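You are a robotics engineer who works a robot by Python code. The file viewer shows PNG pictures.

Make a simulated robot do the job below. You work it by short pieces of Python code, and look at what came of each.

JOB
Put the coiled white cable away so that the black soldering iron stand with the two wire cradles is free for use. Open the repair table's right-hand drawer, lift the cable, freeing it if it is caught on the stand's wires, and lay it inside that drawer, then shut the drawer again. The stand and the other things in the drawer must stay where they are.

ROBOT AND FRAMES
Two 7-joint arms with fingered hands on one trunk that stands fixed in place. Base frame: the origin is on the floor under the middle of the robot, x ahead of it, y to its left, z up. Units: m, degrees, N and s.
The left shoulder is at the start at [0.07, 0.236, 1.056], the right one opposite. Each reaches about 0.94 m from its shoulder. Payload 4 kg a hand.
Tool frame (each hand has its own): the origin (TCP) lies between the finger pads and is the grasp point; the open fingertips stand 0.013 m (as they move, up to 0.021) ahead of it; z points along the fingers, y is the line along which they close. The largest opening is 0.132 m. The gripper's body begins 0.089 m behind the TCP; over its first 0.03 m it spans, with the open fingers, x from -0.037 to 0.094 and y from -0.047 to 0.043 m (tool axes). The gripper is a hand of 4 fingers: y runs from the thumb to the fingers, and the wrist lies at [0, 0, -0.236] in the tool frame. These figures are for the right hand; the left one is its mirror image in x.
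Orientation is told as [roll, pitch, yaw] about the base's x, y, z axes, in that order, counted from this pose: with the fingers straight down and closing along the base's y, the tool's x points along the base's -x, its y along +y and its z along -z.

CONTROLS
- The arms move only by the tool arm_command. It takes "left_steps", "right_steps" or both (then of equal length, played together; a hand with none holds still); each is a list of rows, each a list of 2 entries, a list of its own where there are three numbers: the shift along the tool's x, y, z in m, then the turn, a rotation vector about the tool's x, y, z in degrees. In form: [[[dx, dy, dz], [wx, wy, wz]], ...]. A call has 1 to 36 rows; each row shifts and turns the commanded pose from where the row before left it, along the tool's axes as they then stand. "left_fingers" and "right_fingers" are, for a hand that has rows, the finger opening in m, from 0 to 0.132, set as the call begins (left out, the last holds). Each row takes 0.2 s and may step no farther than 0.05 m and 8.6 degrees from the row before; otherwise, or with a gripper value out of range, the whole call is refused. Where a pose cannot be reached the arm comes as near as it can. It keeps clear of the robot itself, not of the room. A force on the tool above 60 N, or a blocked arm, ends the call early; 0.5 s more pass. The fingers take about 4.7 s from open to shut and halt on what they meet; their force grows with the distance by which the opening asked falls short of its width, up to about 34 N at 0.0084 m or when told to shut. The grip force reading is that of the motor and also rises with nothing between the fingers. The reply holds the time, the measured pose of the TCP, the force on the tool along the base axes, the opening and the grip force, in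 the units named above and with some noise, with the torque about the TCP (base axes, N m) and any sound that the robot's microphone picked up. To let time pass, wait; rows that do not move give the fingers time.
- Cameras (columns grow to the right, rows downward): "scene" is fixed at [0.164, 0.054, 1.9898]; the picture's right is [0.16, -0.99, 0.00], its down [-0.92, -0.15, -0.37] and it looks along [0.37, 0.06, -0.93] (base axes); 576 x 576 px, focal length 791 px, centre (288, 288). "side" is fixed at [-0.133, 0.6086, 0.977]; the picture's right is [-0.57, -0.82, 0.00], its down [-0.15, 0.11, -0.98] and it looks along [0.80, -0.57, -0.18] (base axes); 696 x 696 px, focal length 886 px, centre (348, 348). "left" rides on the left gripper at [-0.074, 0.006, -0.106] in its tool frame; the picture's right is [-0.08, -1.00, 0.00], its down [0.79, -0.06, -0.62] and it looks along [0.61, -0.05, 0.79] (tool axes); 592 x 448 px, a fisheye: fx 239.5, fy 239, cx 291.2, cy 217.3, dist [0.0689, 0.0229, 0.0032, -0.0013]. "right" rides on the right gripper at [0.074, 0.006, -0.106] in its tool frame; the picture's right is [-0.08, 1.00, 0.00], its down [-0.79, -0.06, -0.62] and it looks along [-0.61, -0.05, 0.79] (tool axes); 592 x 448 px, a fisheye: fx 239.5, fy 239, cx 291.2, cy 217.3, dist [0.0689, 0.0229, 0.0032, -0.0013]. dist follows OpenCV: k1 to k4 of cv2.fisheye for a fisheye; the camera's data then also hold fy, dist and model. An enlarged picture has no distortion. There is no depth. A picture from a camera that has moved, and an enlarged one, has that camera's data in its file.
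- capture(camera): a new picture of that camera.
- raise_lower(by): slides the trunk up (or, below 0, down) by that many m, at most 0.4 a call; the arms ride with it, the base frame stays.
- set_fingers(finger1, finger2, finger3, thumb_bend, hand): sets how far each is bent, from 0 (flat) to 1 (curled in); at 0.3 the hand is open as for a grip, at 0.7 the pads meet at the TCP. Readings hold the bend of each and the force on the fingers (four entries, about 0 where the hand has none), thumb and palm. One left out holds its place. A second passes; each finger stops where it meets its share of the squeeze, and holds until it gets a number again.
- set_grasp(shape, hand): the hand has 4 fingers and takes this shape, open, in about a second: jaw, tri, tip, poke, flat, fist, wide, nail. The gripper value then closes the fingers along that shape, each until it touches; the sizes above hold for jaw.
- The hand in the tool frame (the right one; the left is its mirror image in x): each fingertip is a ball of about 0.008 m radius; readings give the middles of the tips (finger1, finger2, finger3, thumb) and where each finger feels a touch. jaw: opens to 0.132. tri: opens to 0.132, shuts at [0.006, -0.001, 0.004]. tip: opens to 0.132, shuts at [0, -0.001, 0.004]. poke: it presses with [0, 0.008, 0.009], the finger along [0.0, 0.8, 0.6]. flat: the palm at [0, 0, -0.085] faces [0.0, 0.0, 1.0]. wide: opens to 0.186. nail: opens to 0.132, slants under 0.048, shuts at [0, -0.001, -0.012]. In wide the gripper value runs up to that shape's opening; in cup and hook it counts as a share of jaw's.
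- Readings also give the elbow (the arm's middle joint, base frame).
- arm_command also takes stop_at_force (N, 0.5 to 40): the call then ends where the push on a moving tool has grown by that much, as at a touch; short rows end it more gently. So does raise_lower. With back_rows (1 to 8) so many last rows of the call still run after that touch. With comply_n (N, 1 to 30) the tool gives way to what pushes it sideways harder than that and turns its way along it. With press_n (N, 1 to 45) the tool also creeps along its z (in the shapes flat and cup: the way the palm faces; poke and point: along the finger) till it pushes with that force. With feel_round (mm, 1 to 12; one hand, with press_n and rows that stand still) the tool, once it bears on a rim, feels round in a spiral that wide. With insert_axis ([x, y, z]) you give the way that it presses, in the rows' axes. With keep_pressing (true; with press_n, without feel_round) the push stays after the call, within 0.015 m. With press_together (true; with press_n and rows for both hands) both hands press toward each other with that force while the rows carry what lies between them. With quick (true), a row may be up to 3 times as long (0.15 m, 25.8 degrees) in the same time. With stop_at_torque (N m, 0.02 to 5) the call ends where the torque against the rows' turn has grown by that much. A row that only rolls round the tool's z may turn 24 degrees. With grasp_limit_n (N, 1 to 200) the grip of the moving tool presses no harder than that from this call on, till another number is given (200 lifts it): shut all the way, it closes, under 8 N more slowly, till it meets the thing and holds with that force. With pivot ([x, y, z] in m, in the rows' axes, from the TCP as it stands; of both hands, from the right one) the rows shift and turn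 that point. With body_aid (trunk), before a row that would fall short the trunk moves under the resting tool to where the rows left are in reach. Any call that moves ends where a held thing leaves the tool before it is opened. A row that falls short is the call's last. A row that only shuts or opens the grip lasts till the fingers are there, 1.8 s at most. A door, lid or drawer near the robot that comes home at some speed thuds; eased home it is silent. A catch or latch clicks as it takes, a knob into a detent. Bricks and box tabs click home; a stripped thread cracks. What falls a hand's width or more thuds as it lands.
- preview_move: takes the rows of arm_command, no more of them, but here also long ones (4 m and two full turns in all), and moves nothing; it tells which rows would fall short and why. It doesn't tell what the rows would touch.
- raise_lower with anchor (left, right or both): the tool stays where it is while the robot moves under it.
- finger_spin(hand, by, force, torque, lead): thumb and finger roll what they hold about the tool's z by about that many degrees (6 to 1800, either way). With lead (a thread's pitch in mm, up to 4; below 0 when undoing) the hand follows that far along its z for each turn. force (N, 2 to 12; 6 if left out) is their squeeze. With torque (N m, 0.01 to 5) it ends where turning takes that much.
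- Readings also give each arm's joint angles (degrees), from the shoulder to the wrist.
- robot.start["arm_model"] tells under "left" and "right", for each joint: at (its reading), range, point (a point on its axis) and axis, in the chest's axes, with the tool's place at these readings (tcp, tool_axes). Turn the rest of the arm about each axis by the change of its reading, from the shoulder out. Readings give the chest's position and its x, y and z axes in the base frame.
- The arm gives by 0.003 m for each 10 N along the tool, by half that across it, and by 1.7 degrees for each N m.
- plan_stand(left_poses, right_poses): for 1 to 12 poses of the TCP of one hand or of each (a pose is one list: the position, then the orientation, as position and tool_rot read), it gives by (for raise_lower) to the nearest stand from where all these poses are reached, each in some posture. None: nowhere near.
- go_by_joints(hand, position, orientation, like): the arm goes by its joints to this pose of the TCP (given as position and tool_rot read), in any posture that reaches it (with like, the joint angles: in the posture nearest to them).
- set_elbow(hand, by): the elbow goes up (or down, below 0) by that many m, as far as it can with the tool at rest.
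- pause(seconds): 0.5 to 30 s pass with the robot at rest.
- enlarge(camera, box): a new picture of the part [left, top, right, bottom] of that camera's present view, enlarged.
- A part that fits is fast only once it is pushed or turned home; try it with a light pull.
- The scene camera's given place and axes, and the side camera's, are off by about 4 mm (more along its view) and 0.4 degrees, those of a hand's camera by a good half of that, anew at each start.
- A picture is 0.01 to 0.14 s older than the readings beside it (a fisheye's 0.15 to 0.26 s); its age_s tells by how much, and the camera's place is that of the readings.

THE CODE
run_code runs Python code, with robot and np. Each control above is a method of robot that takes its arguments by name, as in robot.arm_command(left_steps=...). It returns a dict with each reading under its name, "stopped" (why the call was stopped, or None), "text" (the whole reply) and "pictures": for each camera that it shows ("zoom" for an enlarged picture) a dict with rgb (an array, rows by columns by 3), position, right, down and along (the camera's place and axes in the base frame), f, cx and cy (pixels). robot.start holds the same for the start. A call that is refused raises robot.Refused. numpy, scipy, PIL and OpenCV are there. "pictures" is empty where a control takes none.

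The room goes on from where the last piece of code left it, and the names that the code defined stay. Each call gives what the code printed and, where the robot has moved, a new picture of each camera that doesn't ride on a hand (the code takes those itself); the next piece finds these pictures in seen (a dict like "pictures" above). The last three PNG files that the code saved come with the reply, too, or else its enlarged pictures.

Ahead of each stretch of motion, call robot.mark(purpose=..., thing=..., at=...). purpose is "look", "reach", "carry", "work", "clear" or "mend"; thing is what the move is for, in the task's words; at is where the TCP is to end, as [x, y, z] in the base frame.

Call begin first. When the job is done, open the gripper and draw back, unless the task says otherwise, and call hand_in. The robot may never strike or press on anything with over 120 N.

Request:
begin()

```text
The code runs in /workdir/runs/start0.
time_s: 0.0
left_position: [0.5646, 0.3645, 0.9569]
left_tool_rot: [0.0, 0.1, 0.1]
left_contact_force: [0.6, -0.1, -0.4]
left_wrist_torque: [0.02, -0.03, -0.01]
left_width: 0.1318
left_finger_force: 0.0
left_shape: jaw
left_bend: [0.3, 0.3, 0.3, 0.3]
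left_finger forces: [0.1, 0.0, 0.1, 0.0, 0.0, 0.0]
left_fingertips: [[-0.024, 0.0743, 0.0049], [0.0002, 0.0743, 0.0051], [0.0228, 0.0736, 0.005], [-0.0003, -0.0757, 0.004]]
left_joint angles: [-35.6, 146.3, 32.9, 85.3, -74.7, 43.8, -144.9]
left_elbow: [0.2658, 0.4153, 1.2834]
right_position: [0.5457, -0.1185, 0.9656]
right_tool_rot: [0.1, 0.0, 0.0]
right_contact_force: [0.3, -0.1, 0.1]
right_wrist_torque: [-0.03, 0.01, 0.02]
right_width: 0.1318
right_finger_force: 0.1
right_shape: jaw
right_bend: [0.3, 0.3, 0.3, 0.3]
right_finger forces: [0.0, 0.0, 0.0, 0.1, 0.1, 0.1]
right_fingertips: [[0.0233, 0.0735, 0.0051], [0.0006, 0.0746, 0.0059], [-0.0239, 0.0739, 0.0045], [0.0001, -0.0748, 0.0045]]
right_joint angles: [131.5, 19.6, -114.0, 88.3, -83.7, 38.7, 62.5]
right_elbow: [0.3289, -0.3241, 1.2671]
trunk travel left (down, up): [-0.535, 0.405]
chest position: [0.0033, 0.0012, 1.0558]
chest axes: [[1.0, 0.0004, -0.0037], [-0.0004, 1.0, -0.0008], [0.0037, 0.0008, 1.0]]
at 0 s; pictures: scene, side
```

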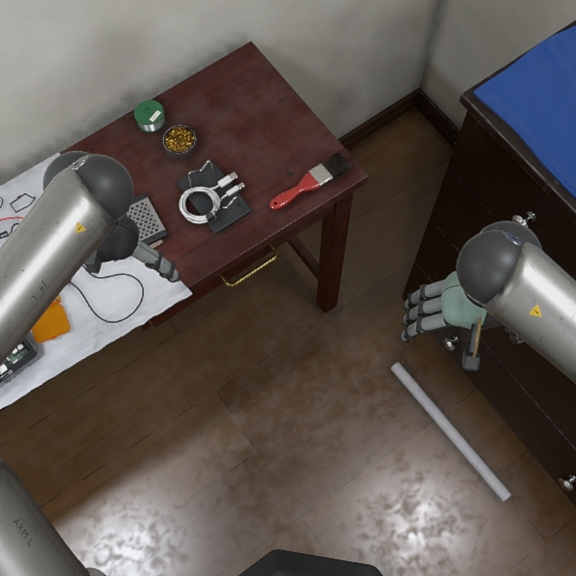

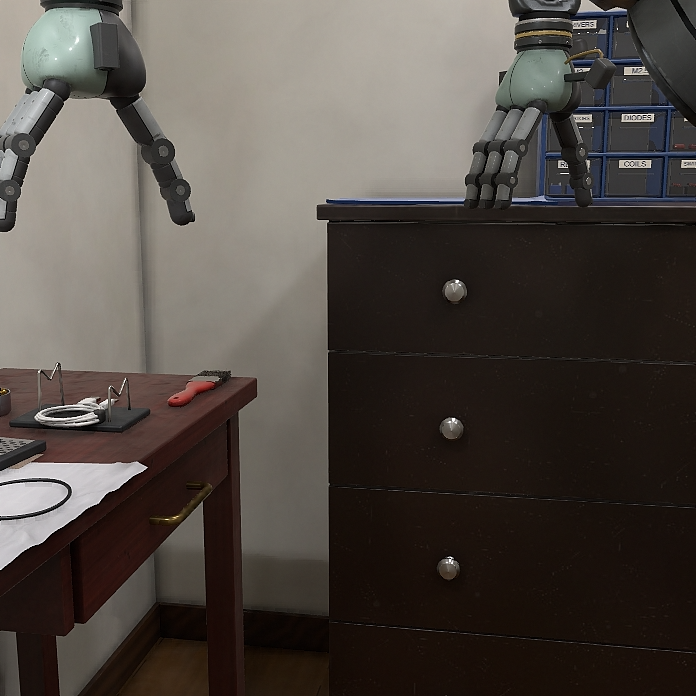

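```python
from PIL import Image
import json
print(robot.start.keys())
for k,v in robot.start['pictures'].items():
    print(k,{a:b for a,b in v.items() if a!='rgb'})
print(robot.start['arm_model'])
def save(p,name):
    Image.fromarray(np.asarray(p['rgb']).astype(np.uint8)).save(name)
z1=robot.enlarge(camera='scene',box=[160,140,270,250])['pictures']['zoom']
z2=robot.enlarge(camera='side',box=[0,330,160,490])['pictures']['zoom']
l0=robot.capture(camera='left')['pictures']['left']
save(z1,'z1.png');save(z2,'z2.png');save(l0,'l0.png')
for v in (z1,z2,l0): print({a:b for a,b in v.items() if a!='rgb'}, v['rgb'].shape)
```

```text
dict_keys(['stopped', 'text', 'time_s', 'left_position', 'left_tool_rot', 'left_contact_force', 'left_wrist_torque', 'left_width', 'left_finger_force', 'left_shape', 'left_bend', 'left_finger forces', 'left_fingertips', 'left_joint angles', 'left_elbow', 'right_position', 'right_tool_rot', 'right_contact_force', 'right_wrist_torque', 'right_width', 'right_finger_force', 'right_shape', 'right_bend', 'right_finger forces', 'right_fingertips', 'right_joint angles', 'right_elbow', 'trunk travel left (down, up)', 'chest position', 'chest axes', 'pictures', 'arm_model'])
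scene {'position': array([0.164 , 0.054 , 1.9898]), 'right': array([ 0.1607, -0.987 ,  0.    ]), 'down': array([-0.9162, -0.1491, -0.372 ]), 'along': array([ 0.3672,  0.0598, -0.9282]), 'f': 791.3, 'cx': 288.0, 'cy': 288.0, 'age_s': 0.02}
right {'position': array([ 0.4718, -0.1141,  1.0711]), 'right': array([7.68e-02, 9.97e-01, 6.00e-04]), 'down': array([ 0.7853, -0.0609,  0.616 ]), 'along': array([ 0.6142, -0.0469, -0.7877]), 'f': 239.5, 'cx': 291.2, 'cy': 217.3, 'fy': 239.0, 'dist': array([ 0.0689,  0.0229,  0.0032, -0.0013]), 'model': 'fisheye', 'age_s': 0.208}
left {'position': array([0.639 , 0.3699, 1.0631]), 'right': array([ 7.71e-02, -9.97e-01, -1.00e-04]), 'down': array([-0.7852, -0.0607,  0.6163]), 'along': array([-0.6144, -0.0474, -0.7875]), 'f': 239.5, 'cx': 291.2, 'cy': 217.3, 'fy': 239.0, 'dist': array([ 0.0689,  0.0229,  0.0032, -0.0013]), 'model': 'fisheye', 'age_s': 0.223}
side {'position': array([-0.133 ,  0.6086,  0.977 ]), 'right': array([-0.5749, -0.8182,  0.    ]), 'down': array([-0.1503,  0.1056, -0.983 ]), 'along': array([ 0.8043, -0.5651, -0.1837]), 'f': 885.8, 'cx': 348.0, 'cy': 348.0, 'age_s': 0.026}
{'left': {'at': [-35.62, 146.29, 32.92, 85.33, -74.72, 43.85, -144.85], 'range': [[-66.0, 170.0], [-23.0, 147.0], [-147.0, 147.0], [2.0, 144.0], [-84.0, 84.0], [-115.0, 115.0], [-172.0, 172.0]], 'point': [[0.0661, 0.1614, 0.0007], [0.0661, 0.2347, 0.0007], [0.1163, 0.2925, 0.0714], [0.2604, 0.4131, 0.2288], [0.5241, 0.318, 0.1989], [0.5558, 0.3625, 0.1425], [0.5561, 0.3626, 0.0875]], 'axis': [[0.0, -1.0, -0.0008], [0.8151, 0.0005, -0.5793], [-0.482, -0.5544, -0.6785], [0.1732, 0.6988, -0.694], [-0.4104, -0.5894, -0.6958], [-0.818, 0.5752, -0.0047], [-0.0064, -0.0009, 1.0]], 'slides': [False, False, False, False, False, False, False], 'tcp': [0.5573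, 0.3627, -0.0938], 'tool_axes': [[-1.0, -0.0006, -0.0064], [-0.0006, 1.0, 0.0008], [0.0064, 0.0009, -1.0]]}, 'right': {'at': [131.46, 19.56, -114.04, 88.29, -83.7, 38.66, 62.51], 'range': [[-66.0, 170.0], [-23.0, 147.0], [-147.0, 147.0], [2.0, 144.0], [-84.0, 84.0], [-115.0, 115.0], [-172.0, 172.0]], 'point': [[0.0661, -0.1631, 0.0004], [0.0661, -0.2363, 0.0003], [0.1394, -0.2713, 0.0656], [0.3262, -0.3258, 0.2147], [0.4935, -0.0989, 0.2116], [0.5374, -0.1215, 0.1506], [0.5378, -0.1214, 0.0956]], 'axis': [[0.0, -1.0, -0.0008], [0.6649, 0.0006, -0.747], [0.7039, -0.3353, 0.6262], [-0.5053, 0.3833, 0.7731], [0.6886, -0.3608, 0.629], [0.4615, 0.8871, 0.0037], [0.0066, 0.0007, -1.0]], 'slides': [False, False, False, False, False, False, False], 'tcp': [0.539, -0.1213, -0.0858], 'tool_axes': [[-1.0, 0.0, -0.0066], [0.0, 1.0, 0.0007], [0.0066, 0.0007, -1.0]]}}
{'position': array([0.164 , 0.054 , 1.9898]), 'right': array([ 0.1607, -0.987 ,  0.    ]), 'down': array([-0.9162, -0.1491, -0.372 ]), 'along': array([ 0.3672,  0.0598, -0.9282]), 'f': 4143.4, 'cx': 670.3, 'cy': 775.0, 'age_s': 0.02} (576, 576, 3)
{'position': array([-0.133 ,  0.6086,  0.977 ]), 'right': array([-0.5749, -0.8182,  0.    ]), 'down': array([-0.1503,  0.1056, -0.983 ]), 'along': array([ 0.8043, -0.5651, -0.1837]), 'f': 3853.3, 'cx': 1513.8, 'cy': 78.3, 'age_s': 0.026} (696, 696, 3)
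{'position': array([0.639 , 0.3699, 1.0631]), 'right': array([ 7.71e-02, -9.97e-01, -1.00e-04]), 'down': array([-0.7852, -0.0607,  0.6163]), 'along': array([-0.6144, -0.0474, -0.7875]), 'f': 239.5, 'cx': 291.2, 'cy': 217.3, 'fy': 239.0, 'dist': array([ 0.0689,  0.0229,  0.0032, -0.0013]), 'model': 'fisheye', 'age_s': 0.223} (448, 592, 3)
at 0 s; pictures: z1.png, z2.png, l0.png
```

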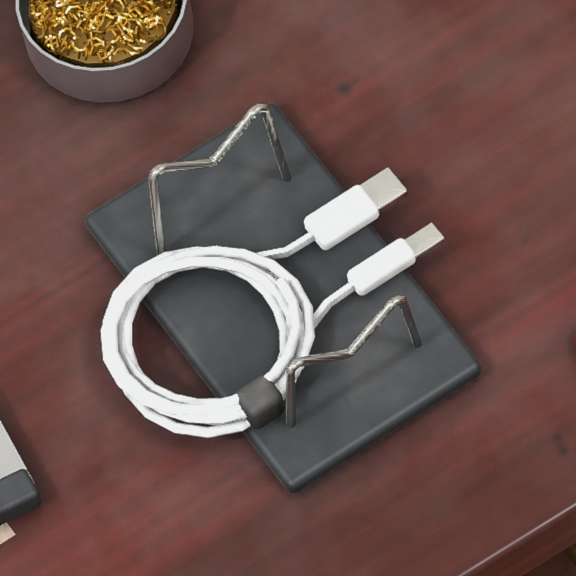

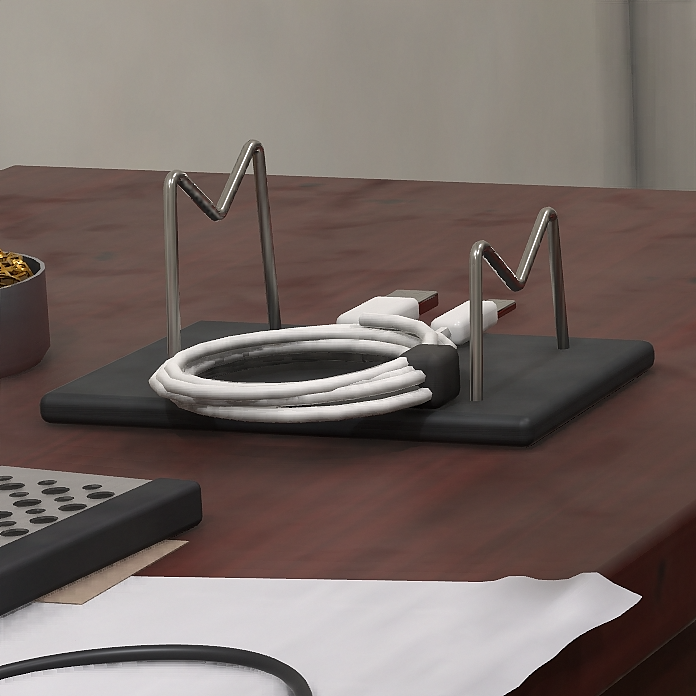

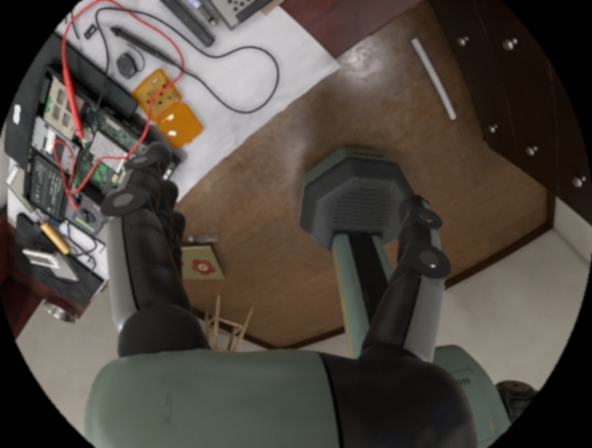

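```python
z3=robot.enlarge(camera='scene',box=[200,215,300,315])['pictures']['zoom']
z4=robot.enlarge(camera='side',box=[120,440,240,560])['pictures']['zoom']
r0=robot.capture(camera='right')['pictures']['right']
save(z3,'z3.png');save(z4,'z4.png');save(r0,'r0.png')
```

```text
at 0 s; pictures: z3.png, z4.png, r0.png
```

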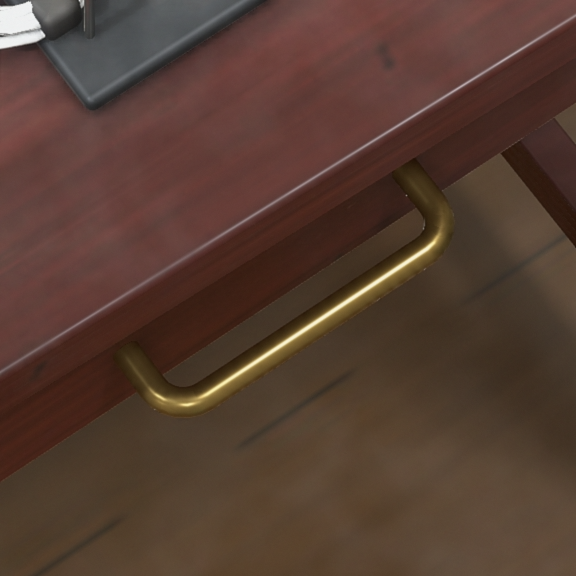

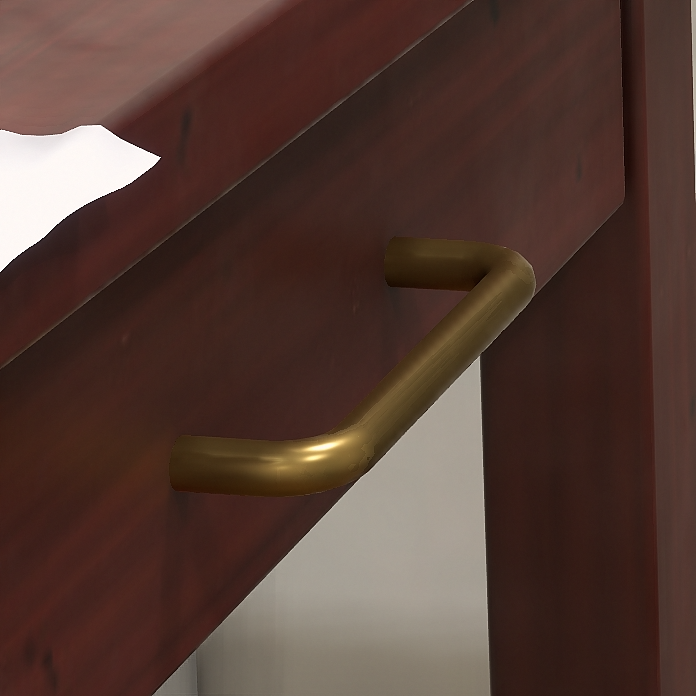

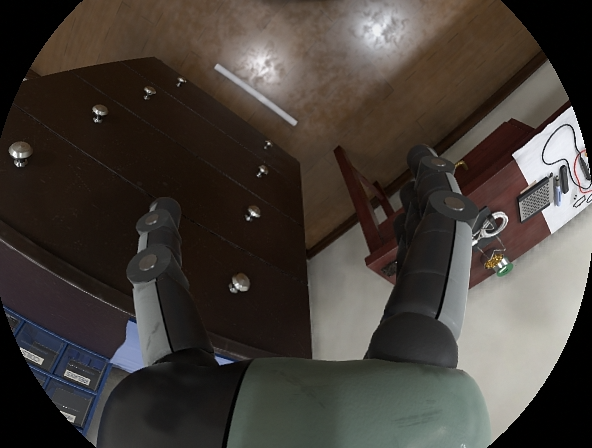

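```python
import cv2
from scipy.spatial.transform import Rotation as Rot, Slerp
np.set_printoptions(precision=4,suppress=True,linewidth=160)
def ray(p,u,v):
    if p.get('model')=='fisheye':
        K=np.array([[p['f'],0,p['cx']],[0,p['fy'],p['cy']],[0,0,1]])
        x,y=cv2.fisheye.undistortPoints(np.array([[[u,v]]],float),K,np.array(p['dist']))[0,0]
    else:
        x=(u-p['cx'])/p['f'];y=(v-p['cy'])/p['f']
    d=x*np.array(p['right'])+y*np.array(p['down'])+np.array(p['along'])
    return np.array(p['position']),d/np.linalg.norm(d)
def proj(p,P):
    d=np.array(P)-p['position'];x,y,z=d@p['right'],d@p['down'],d@p['along']
    if p.get('model')=='fisheye':
        r=np.hypot(x,y);t=np.arctan2(r,z);k=p['dist'];td=t*(1+k[0]*t**2+k[1]*t**4+k[2]*t**6+k[3]*t**8)
        return np.array([p['cx']+p['f']*td*x/r,p['cy']+p['fy']*td*y/r])
    return np.array([p['cx']+p['f']*x/z,p['cy']+p['f']*y/z])
def tri(*obs):
    A=np.zeros((3,3));b=np.zeros(3);rs=[ray(*o) for o in obs]
    for o,d in rs:
        M=np.eye(3)-np.outer(d,d);A+=M;b+=M@o
    P=np.linalg.solve(A,b)
    return P,[round(float(np.linalg.norm(np.cross(P-o,d))),4) for o,d in rs]
def onz(p,u,v,z):
    o,d=ray(p,u,v);return o+d*(z-o[2])/d[2]
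S0=robot.start['pictures']['scene'];D0=robot.start['pictures']['side']
pts={
'tallL_top':((z1,155,172),(z2,174,176)),
'tallR_top':((z1,262,107),(z2,254,145)),
'tallV':((z1,215,162),(z2,219,215)),
'tallR_foot':((z1,287,179),(z2,276,329)),
'shortL_top':((z1,292,367),(z2,479,246)),
'shortR_top':((z1,399,299),(z2,549,212)),
'shortV':((z1,351,353),(z2,517,286)),
'shortL_foot':((z1,291,425),(z2,476,400)),
'shortR_foot':((z1,417,345),(z2,563,348)),
'base_nearL':((z1,292,486),(z2,526,423)),
'base_nearR':((z1,479,368),(z2,652,345)),
'base_farL':((z1,87,219),(z2,43,398)),
'strap':((z1,260,400),(z2,432,350)),
'plug2tip':((z1,443,237),(z2,516,302)),
'plug1tip':((z1,406,190),(z2,437,292)),
'hL':((z3,180,405),(z4,330,468)),
'hR':((z3,443,235),(z4,515,272)),
'hRroot':((z3,405,170),(z4,392,262)),
'hLroot':((z3,125,350),(z4,178,463)),
'tablecorner':((S0,368,176),(D0,257,379)),
'cloth':((S0,191,292),(D0,147,467)),
}
P={}
for k,o in pts.items():
    P[k],e=tri(*o);print(k,P[k],e)
a=robot.enlarge(camera='side',box=[0,350,300,650])['pictures']['zoom']
b=robot.enlarge(camera='scene',box=[110,80,390,360])['pictures']['zoom']
def bright(p,name,g=0.6):
    Image.fromarray((255*(np.asarray(p['rgb'])/255.)**g).astype(np.uint8)).save(name)
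bright(a,'a.png');bright(b,'b.png')
z5,z6=a,b
```

```text
tallL_top [0.8325 0.3391 0.7751] [0.0013, 0.0013]
tallR_top [0.8637 0.3091 0.7741] [0.0017, 0.0017]
tallV [0.8481 0.3237 0.7601] [0.0017, 0.0017]
tallR_foot [0.8659 0.3055 0.7235] [0.0018, 0.0018]
shortL_top [0.7753 0.2822 0.7604] [0.0013, 0.0013]
shortR_top [0.8067 0.2519 0.7594] [0.0014, 0.0014]
shortV [0.7916 0.2667 0.7447] [0.0016, 0.0016]
shortL_foot [0.7727 0.2856 0.722 ] [0.0016, 0.0016]
shortR_foot [0.8097 0.2486 0.7219] [0.0015, 0.0015]
base_nearL [0.7509 0.2811 0.7203] [0.0017, 0.0017]
base_nearR [0.8051 0.2261 0.7204] [0.0014, 0.0014]
base_farL [0.8405 0.3719 0.7208] [0.0019, 0.0019]
strap [0.7736 0.2954 0.736 ] [0.0019, 0.0019]
plug2tip [0.8502 0.2463 0.7259] [0.0009, 0.0009]
plug1tip [0.8655 0.2623 0.7278] [0.0012, 0.0012]
hL [0.6921 0.2476 0.6269] [0.001, 0.001]
hR [0.7649 0.1741 0.628 ] [0.0015, 0.0015]
hRroot [0.7865 0.1907 0.6272] [0.0017, 0.0017]
hLroot [0.7084 0.2693 0.6274] [0.0017, 0.0017]
tablecorner [0.9135 0.0264 0.711 ] [0.0, 0.0]
cloth [0.6353 0.3016 0.7117] [0.0002, 0.0002]
at 0 s; pictures: a.png, b.png
```

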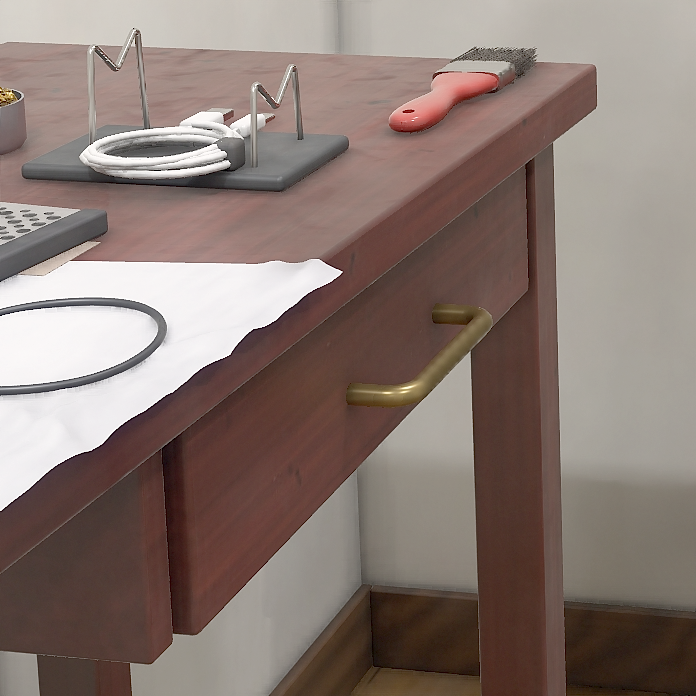

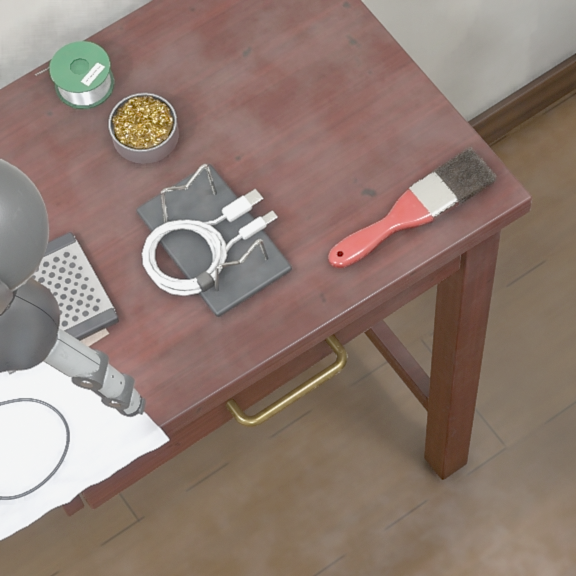

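```python
zt=0.712
e1=onz(z3,0,372,zt);e2=onz(z3,576,29,zt);e3=onz(z6,530,197,zt);e4=onz(z6,170,420,zt)
print(e1,e2,e3,e4,np.degrees(np.arctan2(*(e2-e1)[[1,0]])),np.degrees(np.arctan2(*(e3-e1)[[1,0]])))
h1=onz(z3,215,390,0.6275);h2=onz(z3,420,259,0.6275);print(h1,h2,np.degrees(np.arctan2(*(h2-h1)[[1,0]])))
print('back corner',onz(S0,251,42,zt))
print('chest corner',tri((S0,461,97),(D0,317,206)))
print('knob',tri((S0,519,220),(D0,455,291)))
print('knob3',tri((S0,450,345),(D0,448,568)))
cz=tri((S0,461,97),(D0,317,206))[0][2]
print('chest edge',onz(S0,576,214,cz))
ang=np.radians(45)
N=np.array([np.cos(ang),np.sin(ang),0]);T=np.array([-np.sin(ang),np.cos(ang),0]);Z=np.array([0,0,1.])
def tf(p): return np.array([p@N,p@T,p[2]])
def ft(n,t,z): return n*N+t*T+z*Z
for k in P: print(k,tf(P[k]))
print('edge',tf(e1),tf(e2),tf(e3),'bar',tf(h1),tf(h2))
for uv in [(102,340),(205,246),(314,330),(200,437),(130,275),(135,410),(285,268),(131,335),(205,270),(281,335),(200,399)]:
    print(uv,tf(onz(z1,*uv,0.729)))
for uv in [(138,210),(117,318),(75,235),(108,333),(330,260)]:
    print(uv,tf(onz(z6,*uv,0.722)))
def onn(p,u,v,n):
    o,d=ray(p,u,v);return o+d*(n-o@N)/(d@N)
for uv in [(190,634),(180,440),(528,290),(526,165)]:
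    print('front',tf(onn(z5,*uv,0.691)))
a=robot.enlarge(camera='scene',box=[165,150,261,246])['pictures']['zoom']
b=robot.enlarge(camera='side',box=[25,360,141,476])['pictures']['zoom']
z7,z8=a,b
Image.fromarray(a['rgb']).resize((1152,1152),Image.LANCZOS).save('a.png');bright(b,'b.png',0.8)
```

```text
[0.6604 0.2906 0.712 ] [0.8032 0.1362 0.712 ] [0.9133 0.0272 0.712 ] [0.6499 0.3016 0.712 ] -47.25110885473898 -46.17773681083741
[0.6983 0.2365 0.6275] [0.7545 0.1789 0.6275] -45.690364139789146
back corner [1.1775 0.2935 0.712 ]
chest corner (array([ 0.9431, -0.0947,  0.9435]), [0.0013, 0.0013])
knob (array([ 0.8007, -0.2279,  0.827 ]), [0.0035, 0.0035])
knob3 (array([ 0.7173, -0.1805,  0.4484]), [0.0185, 0.0185])
chest edge [ 0.7629 -0.2803  0.9435]
tallL_top [ 0.8285 -0.3489  0.7751]
tallR_top [ 0.8293 -0.3921  0.7741]
tallV [ 0.8286 -0.3708  0.7601]
tallR_foot [ 0.8283 -0.3962  0.7235]
shortL_top [ 0.7478 -0.3487  0.7604]
shortR_top [ 0.7486 -0.3923  0.7594]
shortV [ 0.7484 -0.3712  0.7447]
shortL_foot [ 0.7483 -0.3444  0.722 ]
shortR_foot [ 0.7484 -0.3968  0.7219]
base_nearL [ 0.7297 -0.3322  0.7203]
base_nearR [ 0.7292 -0.4095  0.7204]
base_farL [ 0.8573 -0.3313  0.7208]
strap [ 0.756  -0.3381  0.736 ]
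plug2tip [ 0.7754 -0.427   0.7259]
plug1tip [ 0.7975 -0.4265  0.7278]
hL [ 0.6645 -0.3143  0.6269]
hR [ 0.664  -0.4177  0.628 ]
hRroot [ 0.6909 -0.4213  0.6272]
hLroot [ 0.6913 -0.3104  0.6274]
tablecorner [ 0.6646 -0.6272  0.711 ]
cloth [ 0.6625 -0.236   0.7117]
edge [ 0.6725 -0.2615  0.712 ] [ 0.6642 -0.4717  0.712 ] [ 0.665  -0.6266  0.712 ] bar [ 0.661  -0.3265  0.6275] [ 0.66   -0.407   0.6275]
(102, 340) [ 0.8081 -0.3089  0.729 ]
(205, 246) [ 0.818  -0.3576  0.729 ]
(314, 330) [ 0.7689 -0.3699  0.729 ]
(200, 437) [ 0.7576 -0.3158  0.729 ]
(130, 275) [ 0.8236 -0.3304  0.729 ]
(135, 410) [ 0.779  -0.3035  0.729 ]
(285, 268) [ 0.7947 -0.3753  0.729 ]
(131, 335) [ 0.8039 -0.318   0.729 ]
(205, 270) [ 0.8102 -0.3525  0.729 ]
(281, 335) [ 0.7739 -0.3597  0.729 ]
(200, 399) [ 0.7696 -0.3237  0.729 ]
(138, 210) [ 0.8537 -0.3321  0.722 ]
(117, 318) [ 0.775  -0.2599  0.722 ]
(75, 235) [ 0.865  -0.2735  0.722 ]
(108, 333) [ 0.7675 -0.246   0.722 ]
(330, 260) [ 0.7135 -0.4415  0.722 ]
front [ 0.691  -0.146   0.5959]
front [ 0.691  -0.1471  0.6734]
front [ 0.691  -0.5675  0.5913]
front [ 0.691  -0.5698  0.6654]
at 0 s; pictures: a.png, b.png
```

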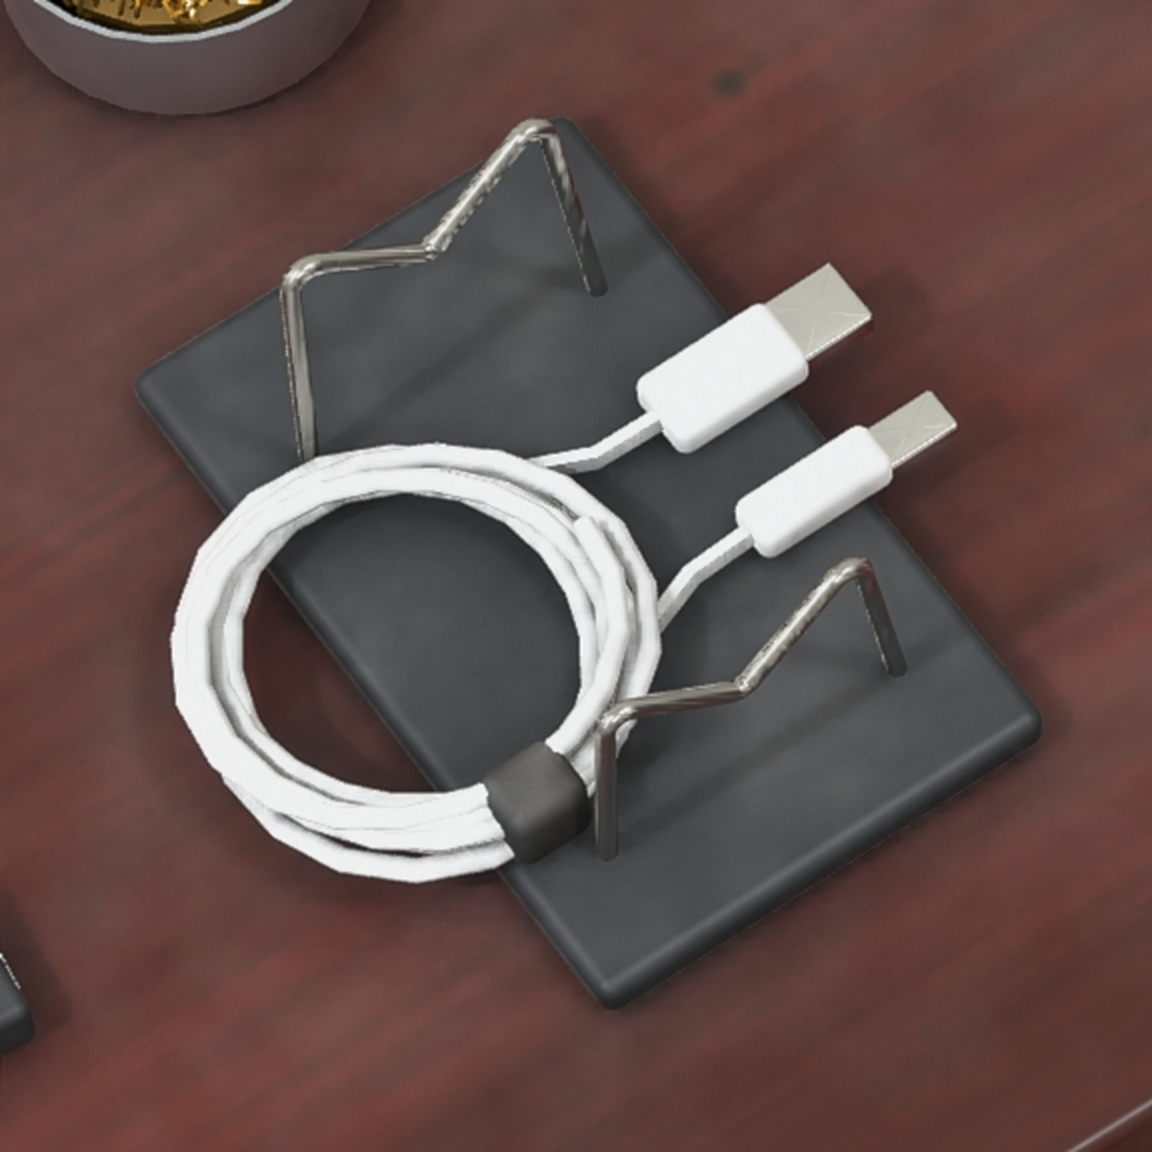

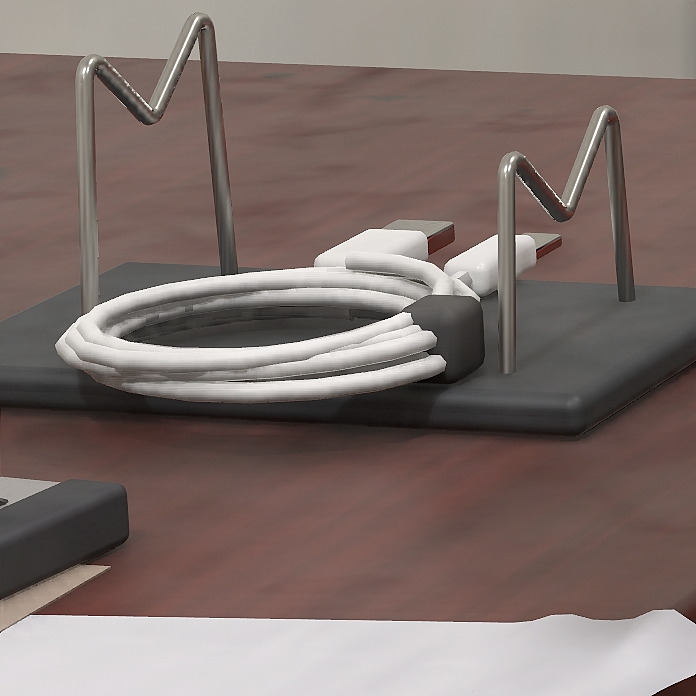

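```python
R0=np.diag([-1.,1,-1])
def rpy2R(r): return Rot.from_euler('xyz',r,degrees=True).as_matrix()@R0
def R2rpy(R): return Rot.from_matrix(R@R0.T).as_euler('xyz',degrees=True)
def pose(r,h): return np.array(r[h+'_position']),rpy2R(r[h+'_tool_rot'])
def rv(a,deg): return Rot.from_rotvec(np.array(a)*np.radians(deg)).as_matrix()
def Rhandle(p):
    z=np.cos(np.radians(p))*N-np.sin(np.radians(p))*Z;x=T;y=np.cross(z,x);return np.array([x,y,z]).T
def Rcable(ln,lt,yaw=45):
    return rv(T,-ln)@rv(N,-lt)@rpy2R([0,0,yaw])
def PL(p,R): return [float(v) for v in list(p)+list(R2rpy(R))]
def rows_from(poses):
    out=[]
    for (p0,Ra),(p1,Rb) in zip(poses[:-1],poses[1:]):
        out.append([[float(v) for v in Ra.T@(p1-p0)],[float(v) for v in Rot.from_matrix(Ra.T@Rb).as_rotvec(degrees=True)]])
    return out
st=robot.start
# finger geometry from side picture
pl,Rl=pose(st,'left')
for uv in [(122,100),(160,151),(178,191),(183,214)]:
    o,d=ray(D0,*uv);q=o+d*(pl[0]-o[0])/d[0];print(Rl.T@(q-pl))
H=ft(0.661,-0.366,0.6275)
print(Rcable(15,0)[:,2]@N,Rcable(0,15)[:,2]@T)
for p in (0,8,15):
    print('R',p,robot.plan_stand(right_poses=[PL(H,Rhandle(p)),PL(H-0.2*N,Rhandle(p))])['text'])
C=ft(0.789,-0.308,0.735)
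for ln,lt in [(0,0),(8,0),(12,0),(15,0),(20,0),(0,15),(8,8),(10,10)]:
    print('L',ln,lt,robot.plan_stand(left_poses=[PL(C,Rcable(ln,lt)),PL(C+0.08*Z,Rcable(ln,lt))])['text'])
```

```text
[ 0.0002 -0.027  -0.0844]
[ 0.0002 -0.0575 -0.0455]
[ 0.0001 -0.0722 -0.0131]
[ 0.0001 -0.076   0.006 ]
0.2588190451025207 -0.25881904510252074
R 0 by: -0.4
R 8 by: -0.3
R 15 by: -0.3
L 0 0 by: None
L 8 0 by: None
L 12 0 by: None
L 15 0 by: 0.0
L 20 0 by: 0.0
L 0 15 by: None
L 8 8 by: None
L 10 10 by: 0.0
at 0 s; pictures: scene, side
```

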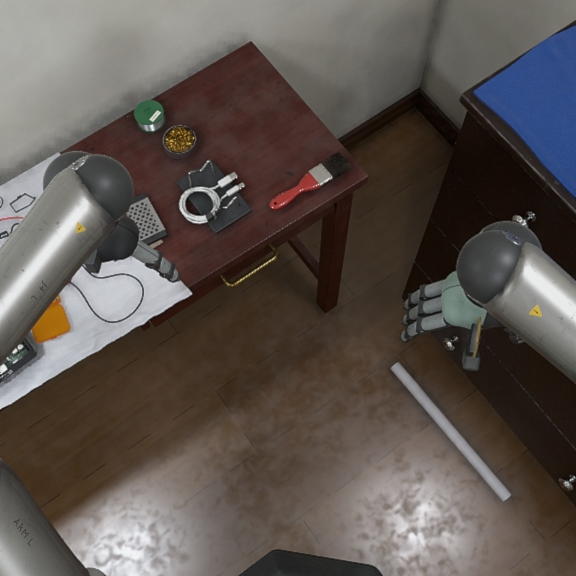

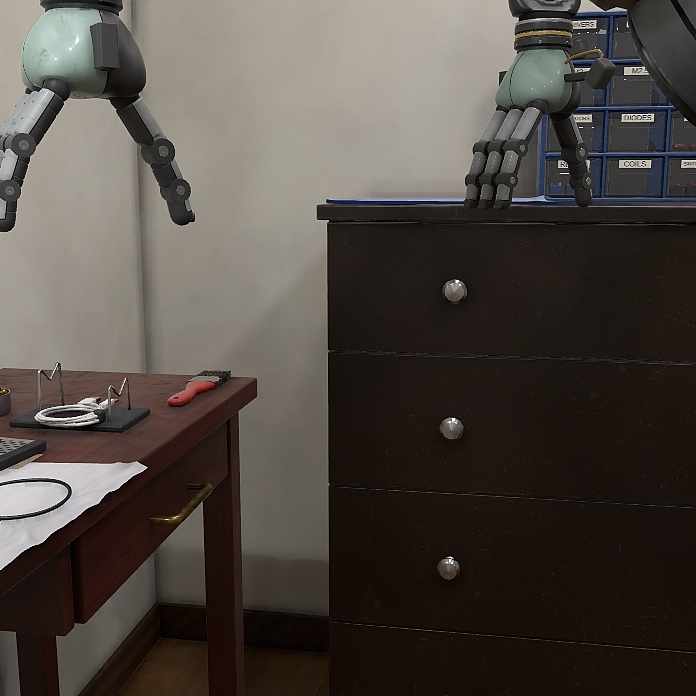

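```python
from scipy.optimize import least_squares
AM=st['arm_model'];CP=np.array(st['chest position']);CA=np.array(st['chest axes']).T
def fk(h,q,dz=0):
    m=AM[h];R=np.eye(3);t=np.zeros(3);pts=[]
    for i in range(7):
        p=np.array(m['point'][i]);a=np.array(m['axis'][i]);a=a/np.linalg.norm(a)
        pts.append(R@p+t)
        Ri=rv(a,q[i]-m['at'][i]);t=t+R@(p-Ri@p);R=R@Ri
    tcp=R@np.array(m['tcp'])+t;Rt=R@np.array(m['tool_axes']).T
    W=lambda x:CA@x+CP+dz*Z
    return W(tcp),CA@Rt,[W(x) for x in pts]
def ik(h,p,R,q0,dz=0):
    lo,hi=np.array(AM[h]['range']).T
    def f(q):
        a,b,_=fk(h,q,dz)
        return np.r_[(a-p)*100,Rot.from_matrix(R.T@b).as_rotvec()*30,(q-q0)*0.0005]
    s=least_squares(f,np.clip(q0,lo+.6,hi-.6),bounds=(lo+.5,hi-.5),max_nfev=80)
    return s.x,np.linalg.norm(s.fun[:3])/100,np.degrees(np.linalg.norm(s.fun[3:6])/30)
def interp(a,b,n):
    sl=Slerp([0,1],Rot.from_matrix([a[1],b[1]]))
    return [(a[0]+(b[0]-a[0])*s,sl(s).as_matrix()) for s in np.linspace(0,1,n+1)[1:]]
def follow(h,q,poses,dz):
    w=0
    for p,R in poses:
        q,e,er=ik(h,p,R,q,dz);w=max(w,e)
    return q,round(e,4),round(er,2),round(w,4)
pr,Rr=pose(st,'right')
for dz in (-0.12,-0.16,-0.2):
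  for p in (5,12):
    a=(pr+dz*Z,Rr);b=(H-0.08*N,Rhandle(p));c=(H,Rhandle(p));d=(H-0.2*N,Rhandle(p))
    r1=follow('right',np.array(AM['right']['at']),interp(a,b,8)+interp(b,c,2),dz)
    r2=follow('right',r1[0],interp(c,d,3),dz)
    print(dz,p,r1,tf(fk('right',r1[0],dz)[2][3]));print('      ',r2,tf(fk('right',r2[0],dz)[2][3]))
  for ln,lt in [(12,0),(15,0),(10,10)]:
    r1=follow('left',np.array(AM['left']['at']),interp((pl+dz*Z,Rl),(C,Rcable(ln,lt)),6),dz);print('  L',ln,lt,r1)
```

```text
-0.12 5 (array([  63.2522,    5.1927, -101.839 ,   62.0647,   23.5243,  -11.8677,   73.7015]), np.float64(0.0), np.float64(0.0), np.float64(0.0)) [ 0.1005 -0.434   0.7734]
       (array([  60.7718,   34.5641, -109.9851,  104.9339,   37.9744,  -20.1449,   57.4989]), np.float64(0.0), np.float64(0.0), np.float64(0.0)) [-0.0561 -0.5206  0.7789]
-0.12 12 (array([  68.5017,    6.4049, -103.3202,   66.2831,   14.2377,  -16.839 ,   79.4747]), np.float64(0.0), np.float64(0.0), np.float64(0.0)) [ 0.1045 -0.4487  0.8016]
       (array([  66.9264,   35.5106, -111.5256,  108.6253,   29.1677,  -27.0724,   63.8977]), np.float64(0.0), np.float64(0.0), np.float64(0.0)) [-0.0511 -0.533   0.8081]
  L 12 0 (array([ -65.5   ,  146.5   ,   58.0548,   65.0219,  -68.6846,   12.7323, -103.8701]), np.float64(0.0533), np.float64(10.15), np.float64(0.0533))
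  L 15 0 (array([ -65.5   ,  146.5   ,   58.3644,   66.3992,  -68.5641,    9.6741, -103.022 ]), np.float64(0.0504), np.float64(9.54), np.float64(0.0504))
  L 10 10 (array([ -65.5   ,  146.5   ,   54.981 ,   61.9725,  -61.2695,   19.8064, -103.6681]), np.float64(0.0326), np.float64(6.05), np.float64(0.0326))
-0.16 5 (array([  67.3894,    7.6657, -101.1935,   68.5068,   20.707 ,  -15.8632,   75.0839]), np.float64(0.0), np.float64(0.0), np.float64(0.0)) [ 0.0975 -0.4522  0.7566]
       (array([  64.8356,   36.6231, -108.9629,  110.3281,   34.9576,  -24.0197,   58.8915]), np.float64(0.0), np.float64(0.0), np.float64(0.0)) [-0.06   -0.5317  0.7608]
-0.16 12 (array([  72.6562,    8.414 , -102.3002,   71.6611,   10.7838,  -19.8846,   81.7585]), np.float64(0.0), np.float64(0.0), np.float64(0.0)) [ 0.102  -0.4633  0.786 ]
       (array([  71.1932,   37.4119, -110.0187,  113.4184,   24.8859,  -30.4059,   66.8432]), np.float64(0.0), np.float64(0.0), np.float64(0.0)) [-0.0555 -0.5422  0.7912]
  L 12 0 (array([ -65.5   ,  146.5   ,   64.8027,   61.9902,  -75.3066,   10.3948, -107.7509]), np.float64(0.0532), np.float64(10.41), np.float64(0.0532))
  L 15 0 (array([ -65.5   ,  146.5   ,   65.0551,   63.3883,  -75.045 ,    7.5128, -106.816 ]), np.float64(0.05), np.float64(9.74), np.float64(0.05))
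  L 10 10 (array([ -65.5   ,  146.5   ,   62.347 ,   58.5417,  -68.995 ,   17.6424, -108.5024]), np.float64(0.0328), np.float64(6.34), np.float64(0.0328))
-0.2 5 (array([  71.5094,    9.5885, -100.3123,   73.654 ,   17.4812,  -19.1906,   77.161 ]), np.float64(0.0), np.float64(0.0), np.float64(0.0)) [ 0.0954 -0.4665  0.7405]
       (array([  69.062 ,   38.4355, -107.5511,  114.9846,   31.1779,  -27.752 ,   61.4277]), np.float64(0.0), np.float64(0.0), np.float64(0.0)) [-0.0635 -0.541   0.7434]
-0.2 12 (array([  76.795 ,    9.9575, -101.0876,   75.9066,    6.919 ,  -22.2305,   84.6401]), np.float64(0.0), np.float64(0.0), np.float64(0.0)) [ 0.1002 -0.4745  0.7709]
       (array([  75.626 ,   39.0644, -108.031 ,  117.4673,   19.5087,  -33.3623,   71.1698]), np.float64(0.0), np.float64(0.0), np.float64(0.0)) [-0.0595 -0.5496  0.7751]
  L 12 0 (array([ -65.5   ,  146.5   ,   71.8168,   59.1367,  -81.4028,    7.1606, -111.2262]), np.float64(0.0554), np.float64(11.01), np.float64(0.0554))
  L 15 0 (array([ -65.5   ,  146.5   ,   71.9941,   60.5447,  -81.0281,    4.484 , -110.2665]), np.float64(0.0519), np.float64(10.29), np.float64(0.0519))
  L 10 10 (array([ -65.5   ,  146.5   ,   70.0521,   55.3496,  -76.0428,   14.2482, -112.8104]), np.float64(0.0355), np.float64(7.01), np.float64(0.0355))
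at 0 s; pictures: none, as the robot has not moved
```

```python
dz=-0.14
Hs=H-dz*Z
ps=[(pr,Rr),(Hs-0.08*N,Rhandle(6)),(Hs,Rhandle(6)),(Hs-0.22*N,Rhandle(6))]
print(robot.preview_move(right_steps=rows_from(ps))['text'])
CC=ft(0.789,-0.339,0.7285)
def Rlean(yaw,lx,ly):
    # lx: wrist toward the fingers' side; ly: wrist toward tool +x
    R=rpy2R([0,0,yaw]);return rv(R[:,1],-ly)@rv(R[:,0],lx)@R
print(Rlean(45,10,10)-Rcable(10,10))
for yaw in (45,60,75):
    for ly in (0,6,12,20):
        out=[]
        for lx in (5,10,15,20,25):
            R=Rlean(yaw,lx,ly);u=rpy2R([0,0,yaw])[:,1]
            r1=follow('left',np.array(AM['left']['at']),interp((pl+dz*Z,Rl),(CC+0.0315*u+0.006*Z,R),3),dz)
            out.append((lx,float(r1[1])))
        print(yaw,ly,out,r1[0].round(0))
```

```text
every row is in reach
right fingertips at the last pose, as now bent (base frame): [[0.563, 0.076, 0.841], [0.579, 0.06, 0.841], [0.595, 0.043, 0.841], [0.567, 0.048, 0.693]]
[[0. 0. 0.]
 [0. 0. 0.]
 [0. 0. 0.]]
45 0 [(5, 0.0556), (10, 0.0447), (15, 0.0339), (20, 0.0231), (25, 0.0125)] [ -65.  146.   48.   53.  -48.   41. -100.]
45 6 [(5, 0.0481), (10, 0.037), (15, 0.026), (20, 0.0152), (25, 0.0045)] [ -65.  146.   51.   55.  -50.   34. -103.]
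45 12 [(5, 0.0412), (10, 0.0298), (15, 0.0185), (20, 0.0074), (25, 0.0)] [ -65.  145.   52.   60.  -50.   26. -102.]
45 20 [(5, 0.0331), (10, 0.0212), (15, 0.0094), (20, 0.0), (25, 0.0)] [ -62.  143.   50.   70.  -46.   14. -100.]
60 0 [(5, 0.0525), (10, 0.0401), (15, 0.0278), (20, 0.0154), (25, 0.003)] [-65. 146.  52.  56. -53.  31. -87.]
60 6 [(5, 0.049), (10, 0.0365), (15, 0.0241), (20, 0.0116), (25, 0.0)] [-65. 146.  54.  60. -54.  24. -87.]
60 12 [(5, 0.0463), (10, 0.0337), (15, 0.0211), (20, 0.0084), (25, 0.0)] [-63. 146.  52.  66. -53.  16. -85.]
60 20 [(5, 0.0441), (10, 0.0314), (15, 0.0186), (20, 0.0057), (25, 0.0)] [-61. 146.  50.  73. -52.   7. -83.]
75 0 [(5, 0.0513), (10, 0.0386), (15, 0.0258), (20, 0.0129), (25, 0.0)] [-65. 146.  56.  61. -57.  21. -71.]
75 6 [(5, 0.0523), (10, 0.0395), (15, 0.0268), (20, 0.014), (25, 0.0011)] [-65. 146.  58.  64. -59.  13. -71.]
75 12 [(5, 0.0539), (10, 0.0413), (15, 0.0287), (20, 0.016), (25, 0.0033)] [-65. 146.  60.  68. -61.   6. -71.]
75 20 [(5, 0.0574), (10, 0.045), (15, 0.0326), (20, 0.0202), (25, 0.0078)] [-65. 146.  61.  73. -64.  -4. -70.]
at 0 s; pictures: scene, side
```

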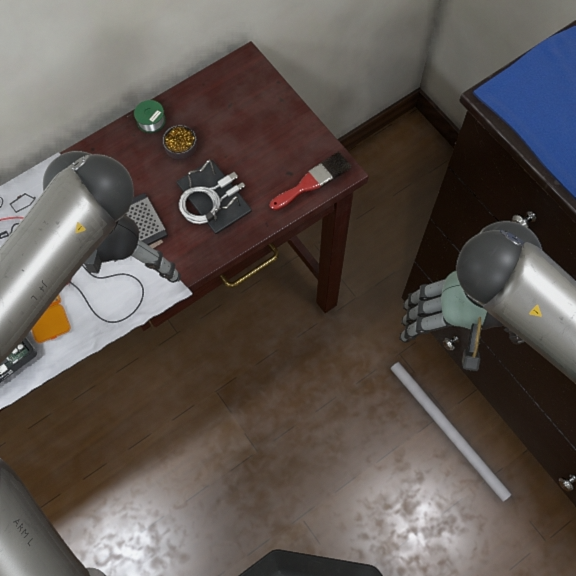

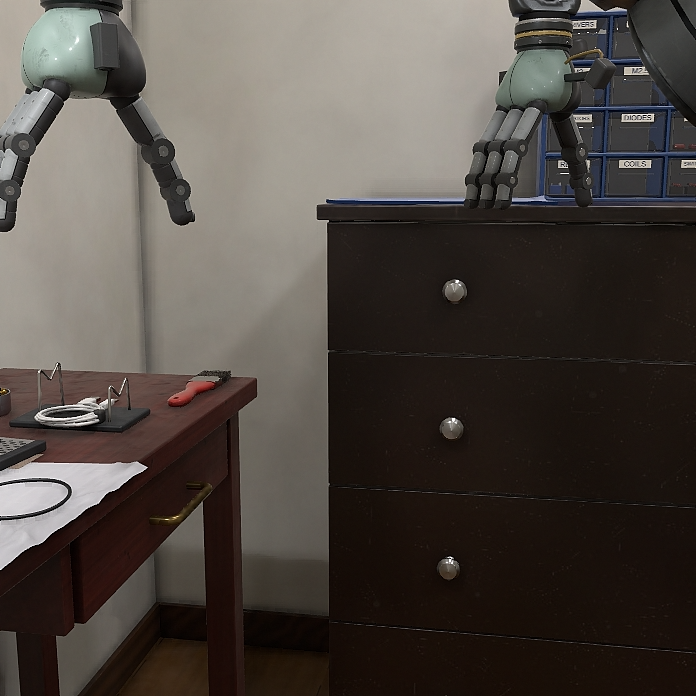

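```python
from math import comb
def ease(n,r=0.25):
    t=(np.arange(n)+0.5)/n;v=np.minimum(1,np.minimum(t,1-t)/r);return np.cumsum(v)/v.sum()
def bez(cps,s):
    k=len(cps)-1;return sum(comb(k,i)*(1-s)**(k-i)*s**i*np.array(c) for i,c in enumerate(cps))
def path(a,b,n,via=(),rot=(0,1)):
    cps=[a[0],*via,b[0]];ss=np.linspace(0,1,200);pp=np.array([bez(cps,s) for s in ss])
    L=np.r_[0,np.cumsum(np.linalg.norm(np.diff(pp,axis=0),axis=1))]+ss*1e-9
    sl=Slerp([0,1],Rot.from_matrix([a[1],b[1]]));out=[a]
    for e in ease(n):
        s=np.interp(e*L[-1],L,ss);out.append((bez(cps,s),sl(np.clip((e-rot[0])/(rot[1]-rot[0]),0,1)).as_matrix()))
    return out
def show(r,h):
    print('stopped',r['stopped'],'t',r['time_s'],'tf',tf(np.array(r[h+'_position'])))
    for k in r:
        if k.startswith(h+'_') or 'sound' in k or k=='chest position': print('  ',k,r[k])
dz=-0.10
RH=Rhandle(6)
Hs=H-dz*Z
pv=robot.preview_move(right_steps=rows_from([(pr,Rr),(Hs-0.08*N,RH),(Hs+0.015*N,RH),(Hs-0.22*N,RH)]))['text'];print(pv)
if pv.startswith('every row is in reach'):
    pre=H-0.04*N
    robot.mark(purpose='reach',thing="handle of the repair table's right-hand drawer",at=[float(v) for v in pre])
    r=robot.raise_lower(by=dz)
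    a=pose(r,'right')
    ps=path(a,(pre,RH),19,via=[pre-0.16*N+0.01*Z],rot=(0,0.92))
    rows=rows_from(ps);print(max(np.linalg.norm(x[0]) for x in rows),max(np.linalg.norm(x[1]) for x in rows))
    r=robot.arm_command(right_steps=rows,right_fingers=0.036);show(r,'right')
    c=robot.capture(camera='right')['pictures']['right'];save(c,'c.png');r1c=c
    za=robot.enlarge(camera='side',box=[120,420,300,600])['pictures']['zoom'];bright(za,'a.png',0.7)
    zb=robot.enlarge(camera='scene',box=[200,220,320,340])['pictures']['zoom'];bright(zb,'b.png',0.7)
```

```text
every row is in reach
right fingertips at the last pose, as now bent (base frame): [[0.563, 0.076, 0.801], [0.579, 0.06, 0.801], [0.595, 0.043, 0.801], [0.567, 0.048, 0.653]]
0.030015094685311338 7.111644644090144
stopped None t 6.7 tf [ 0.6208 -0.366   0.6269]
   right_position [0.6978, 0.1802, 0.6269]
   right_tool_rot [83.9, 0.0, -45.1]
   right_contact_force [0.7, -0.6, 0.1]
   right_wrist_torque [-0.02, 0.03, -0.01]
   right_width 0.0362
   right_finger_force 0.0
   right_shape jaw
   right_bend [0.6, 0.6, 0.6, 0.59]
   right_finger forces [0.0, 0.1, 0.0, 0.0, 0.0, 0.1]
   right_fingertips [[0.023, 0.0256, 0.005], [0.0003, 0.0255, 0.0047], [-0.0227, 0.0249, 0.0047], [-0.0001, -0.0273, 0.0028]]
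   right_joint angles [62.4, 11.4, -104.5, 71.7, 26.7, -15.2, 71.1]
   right_elbow [0.3725, -0.2717, 0.7843]
   chest position [0.0039, 0.0016, 0.9556]
at 7 s; pictures: scene, side, c.png, a.png, b.png
```

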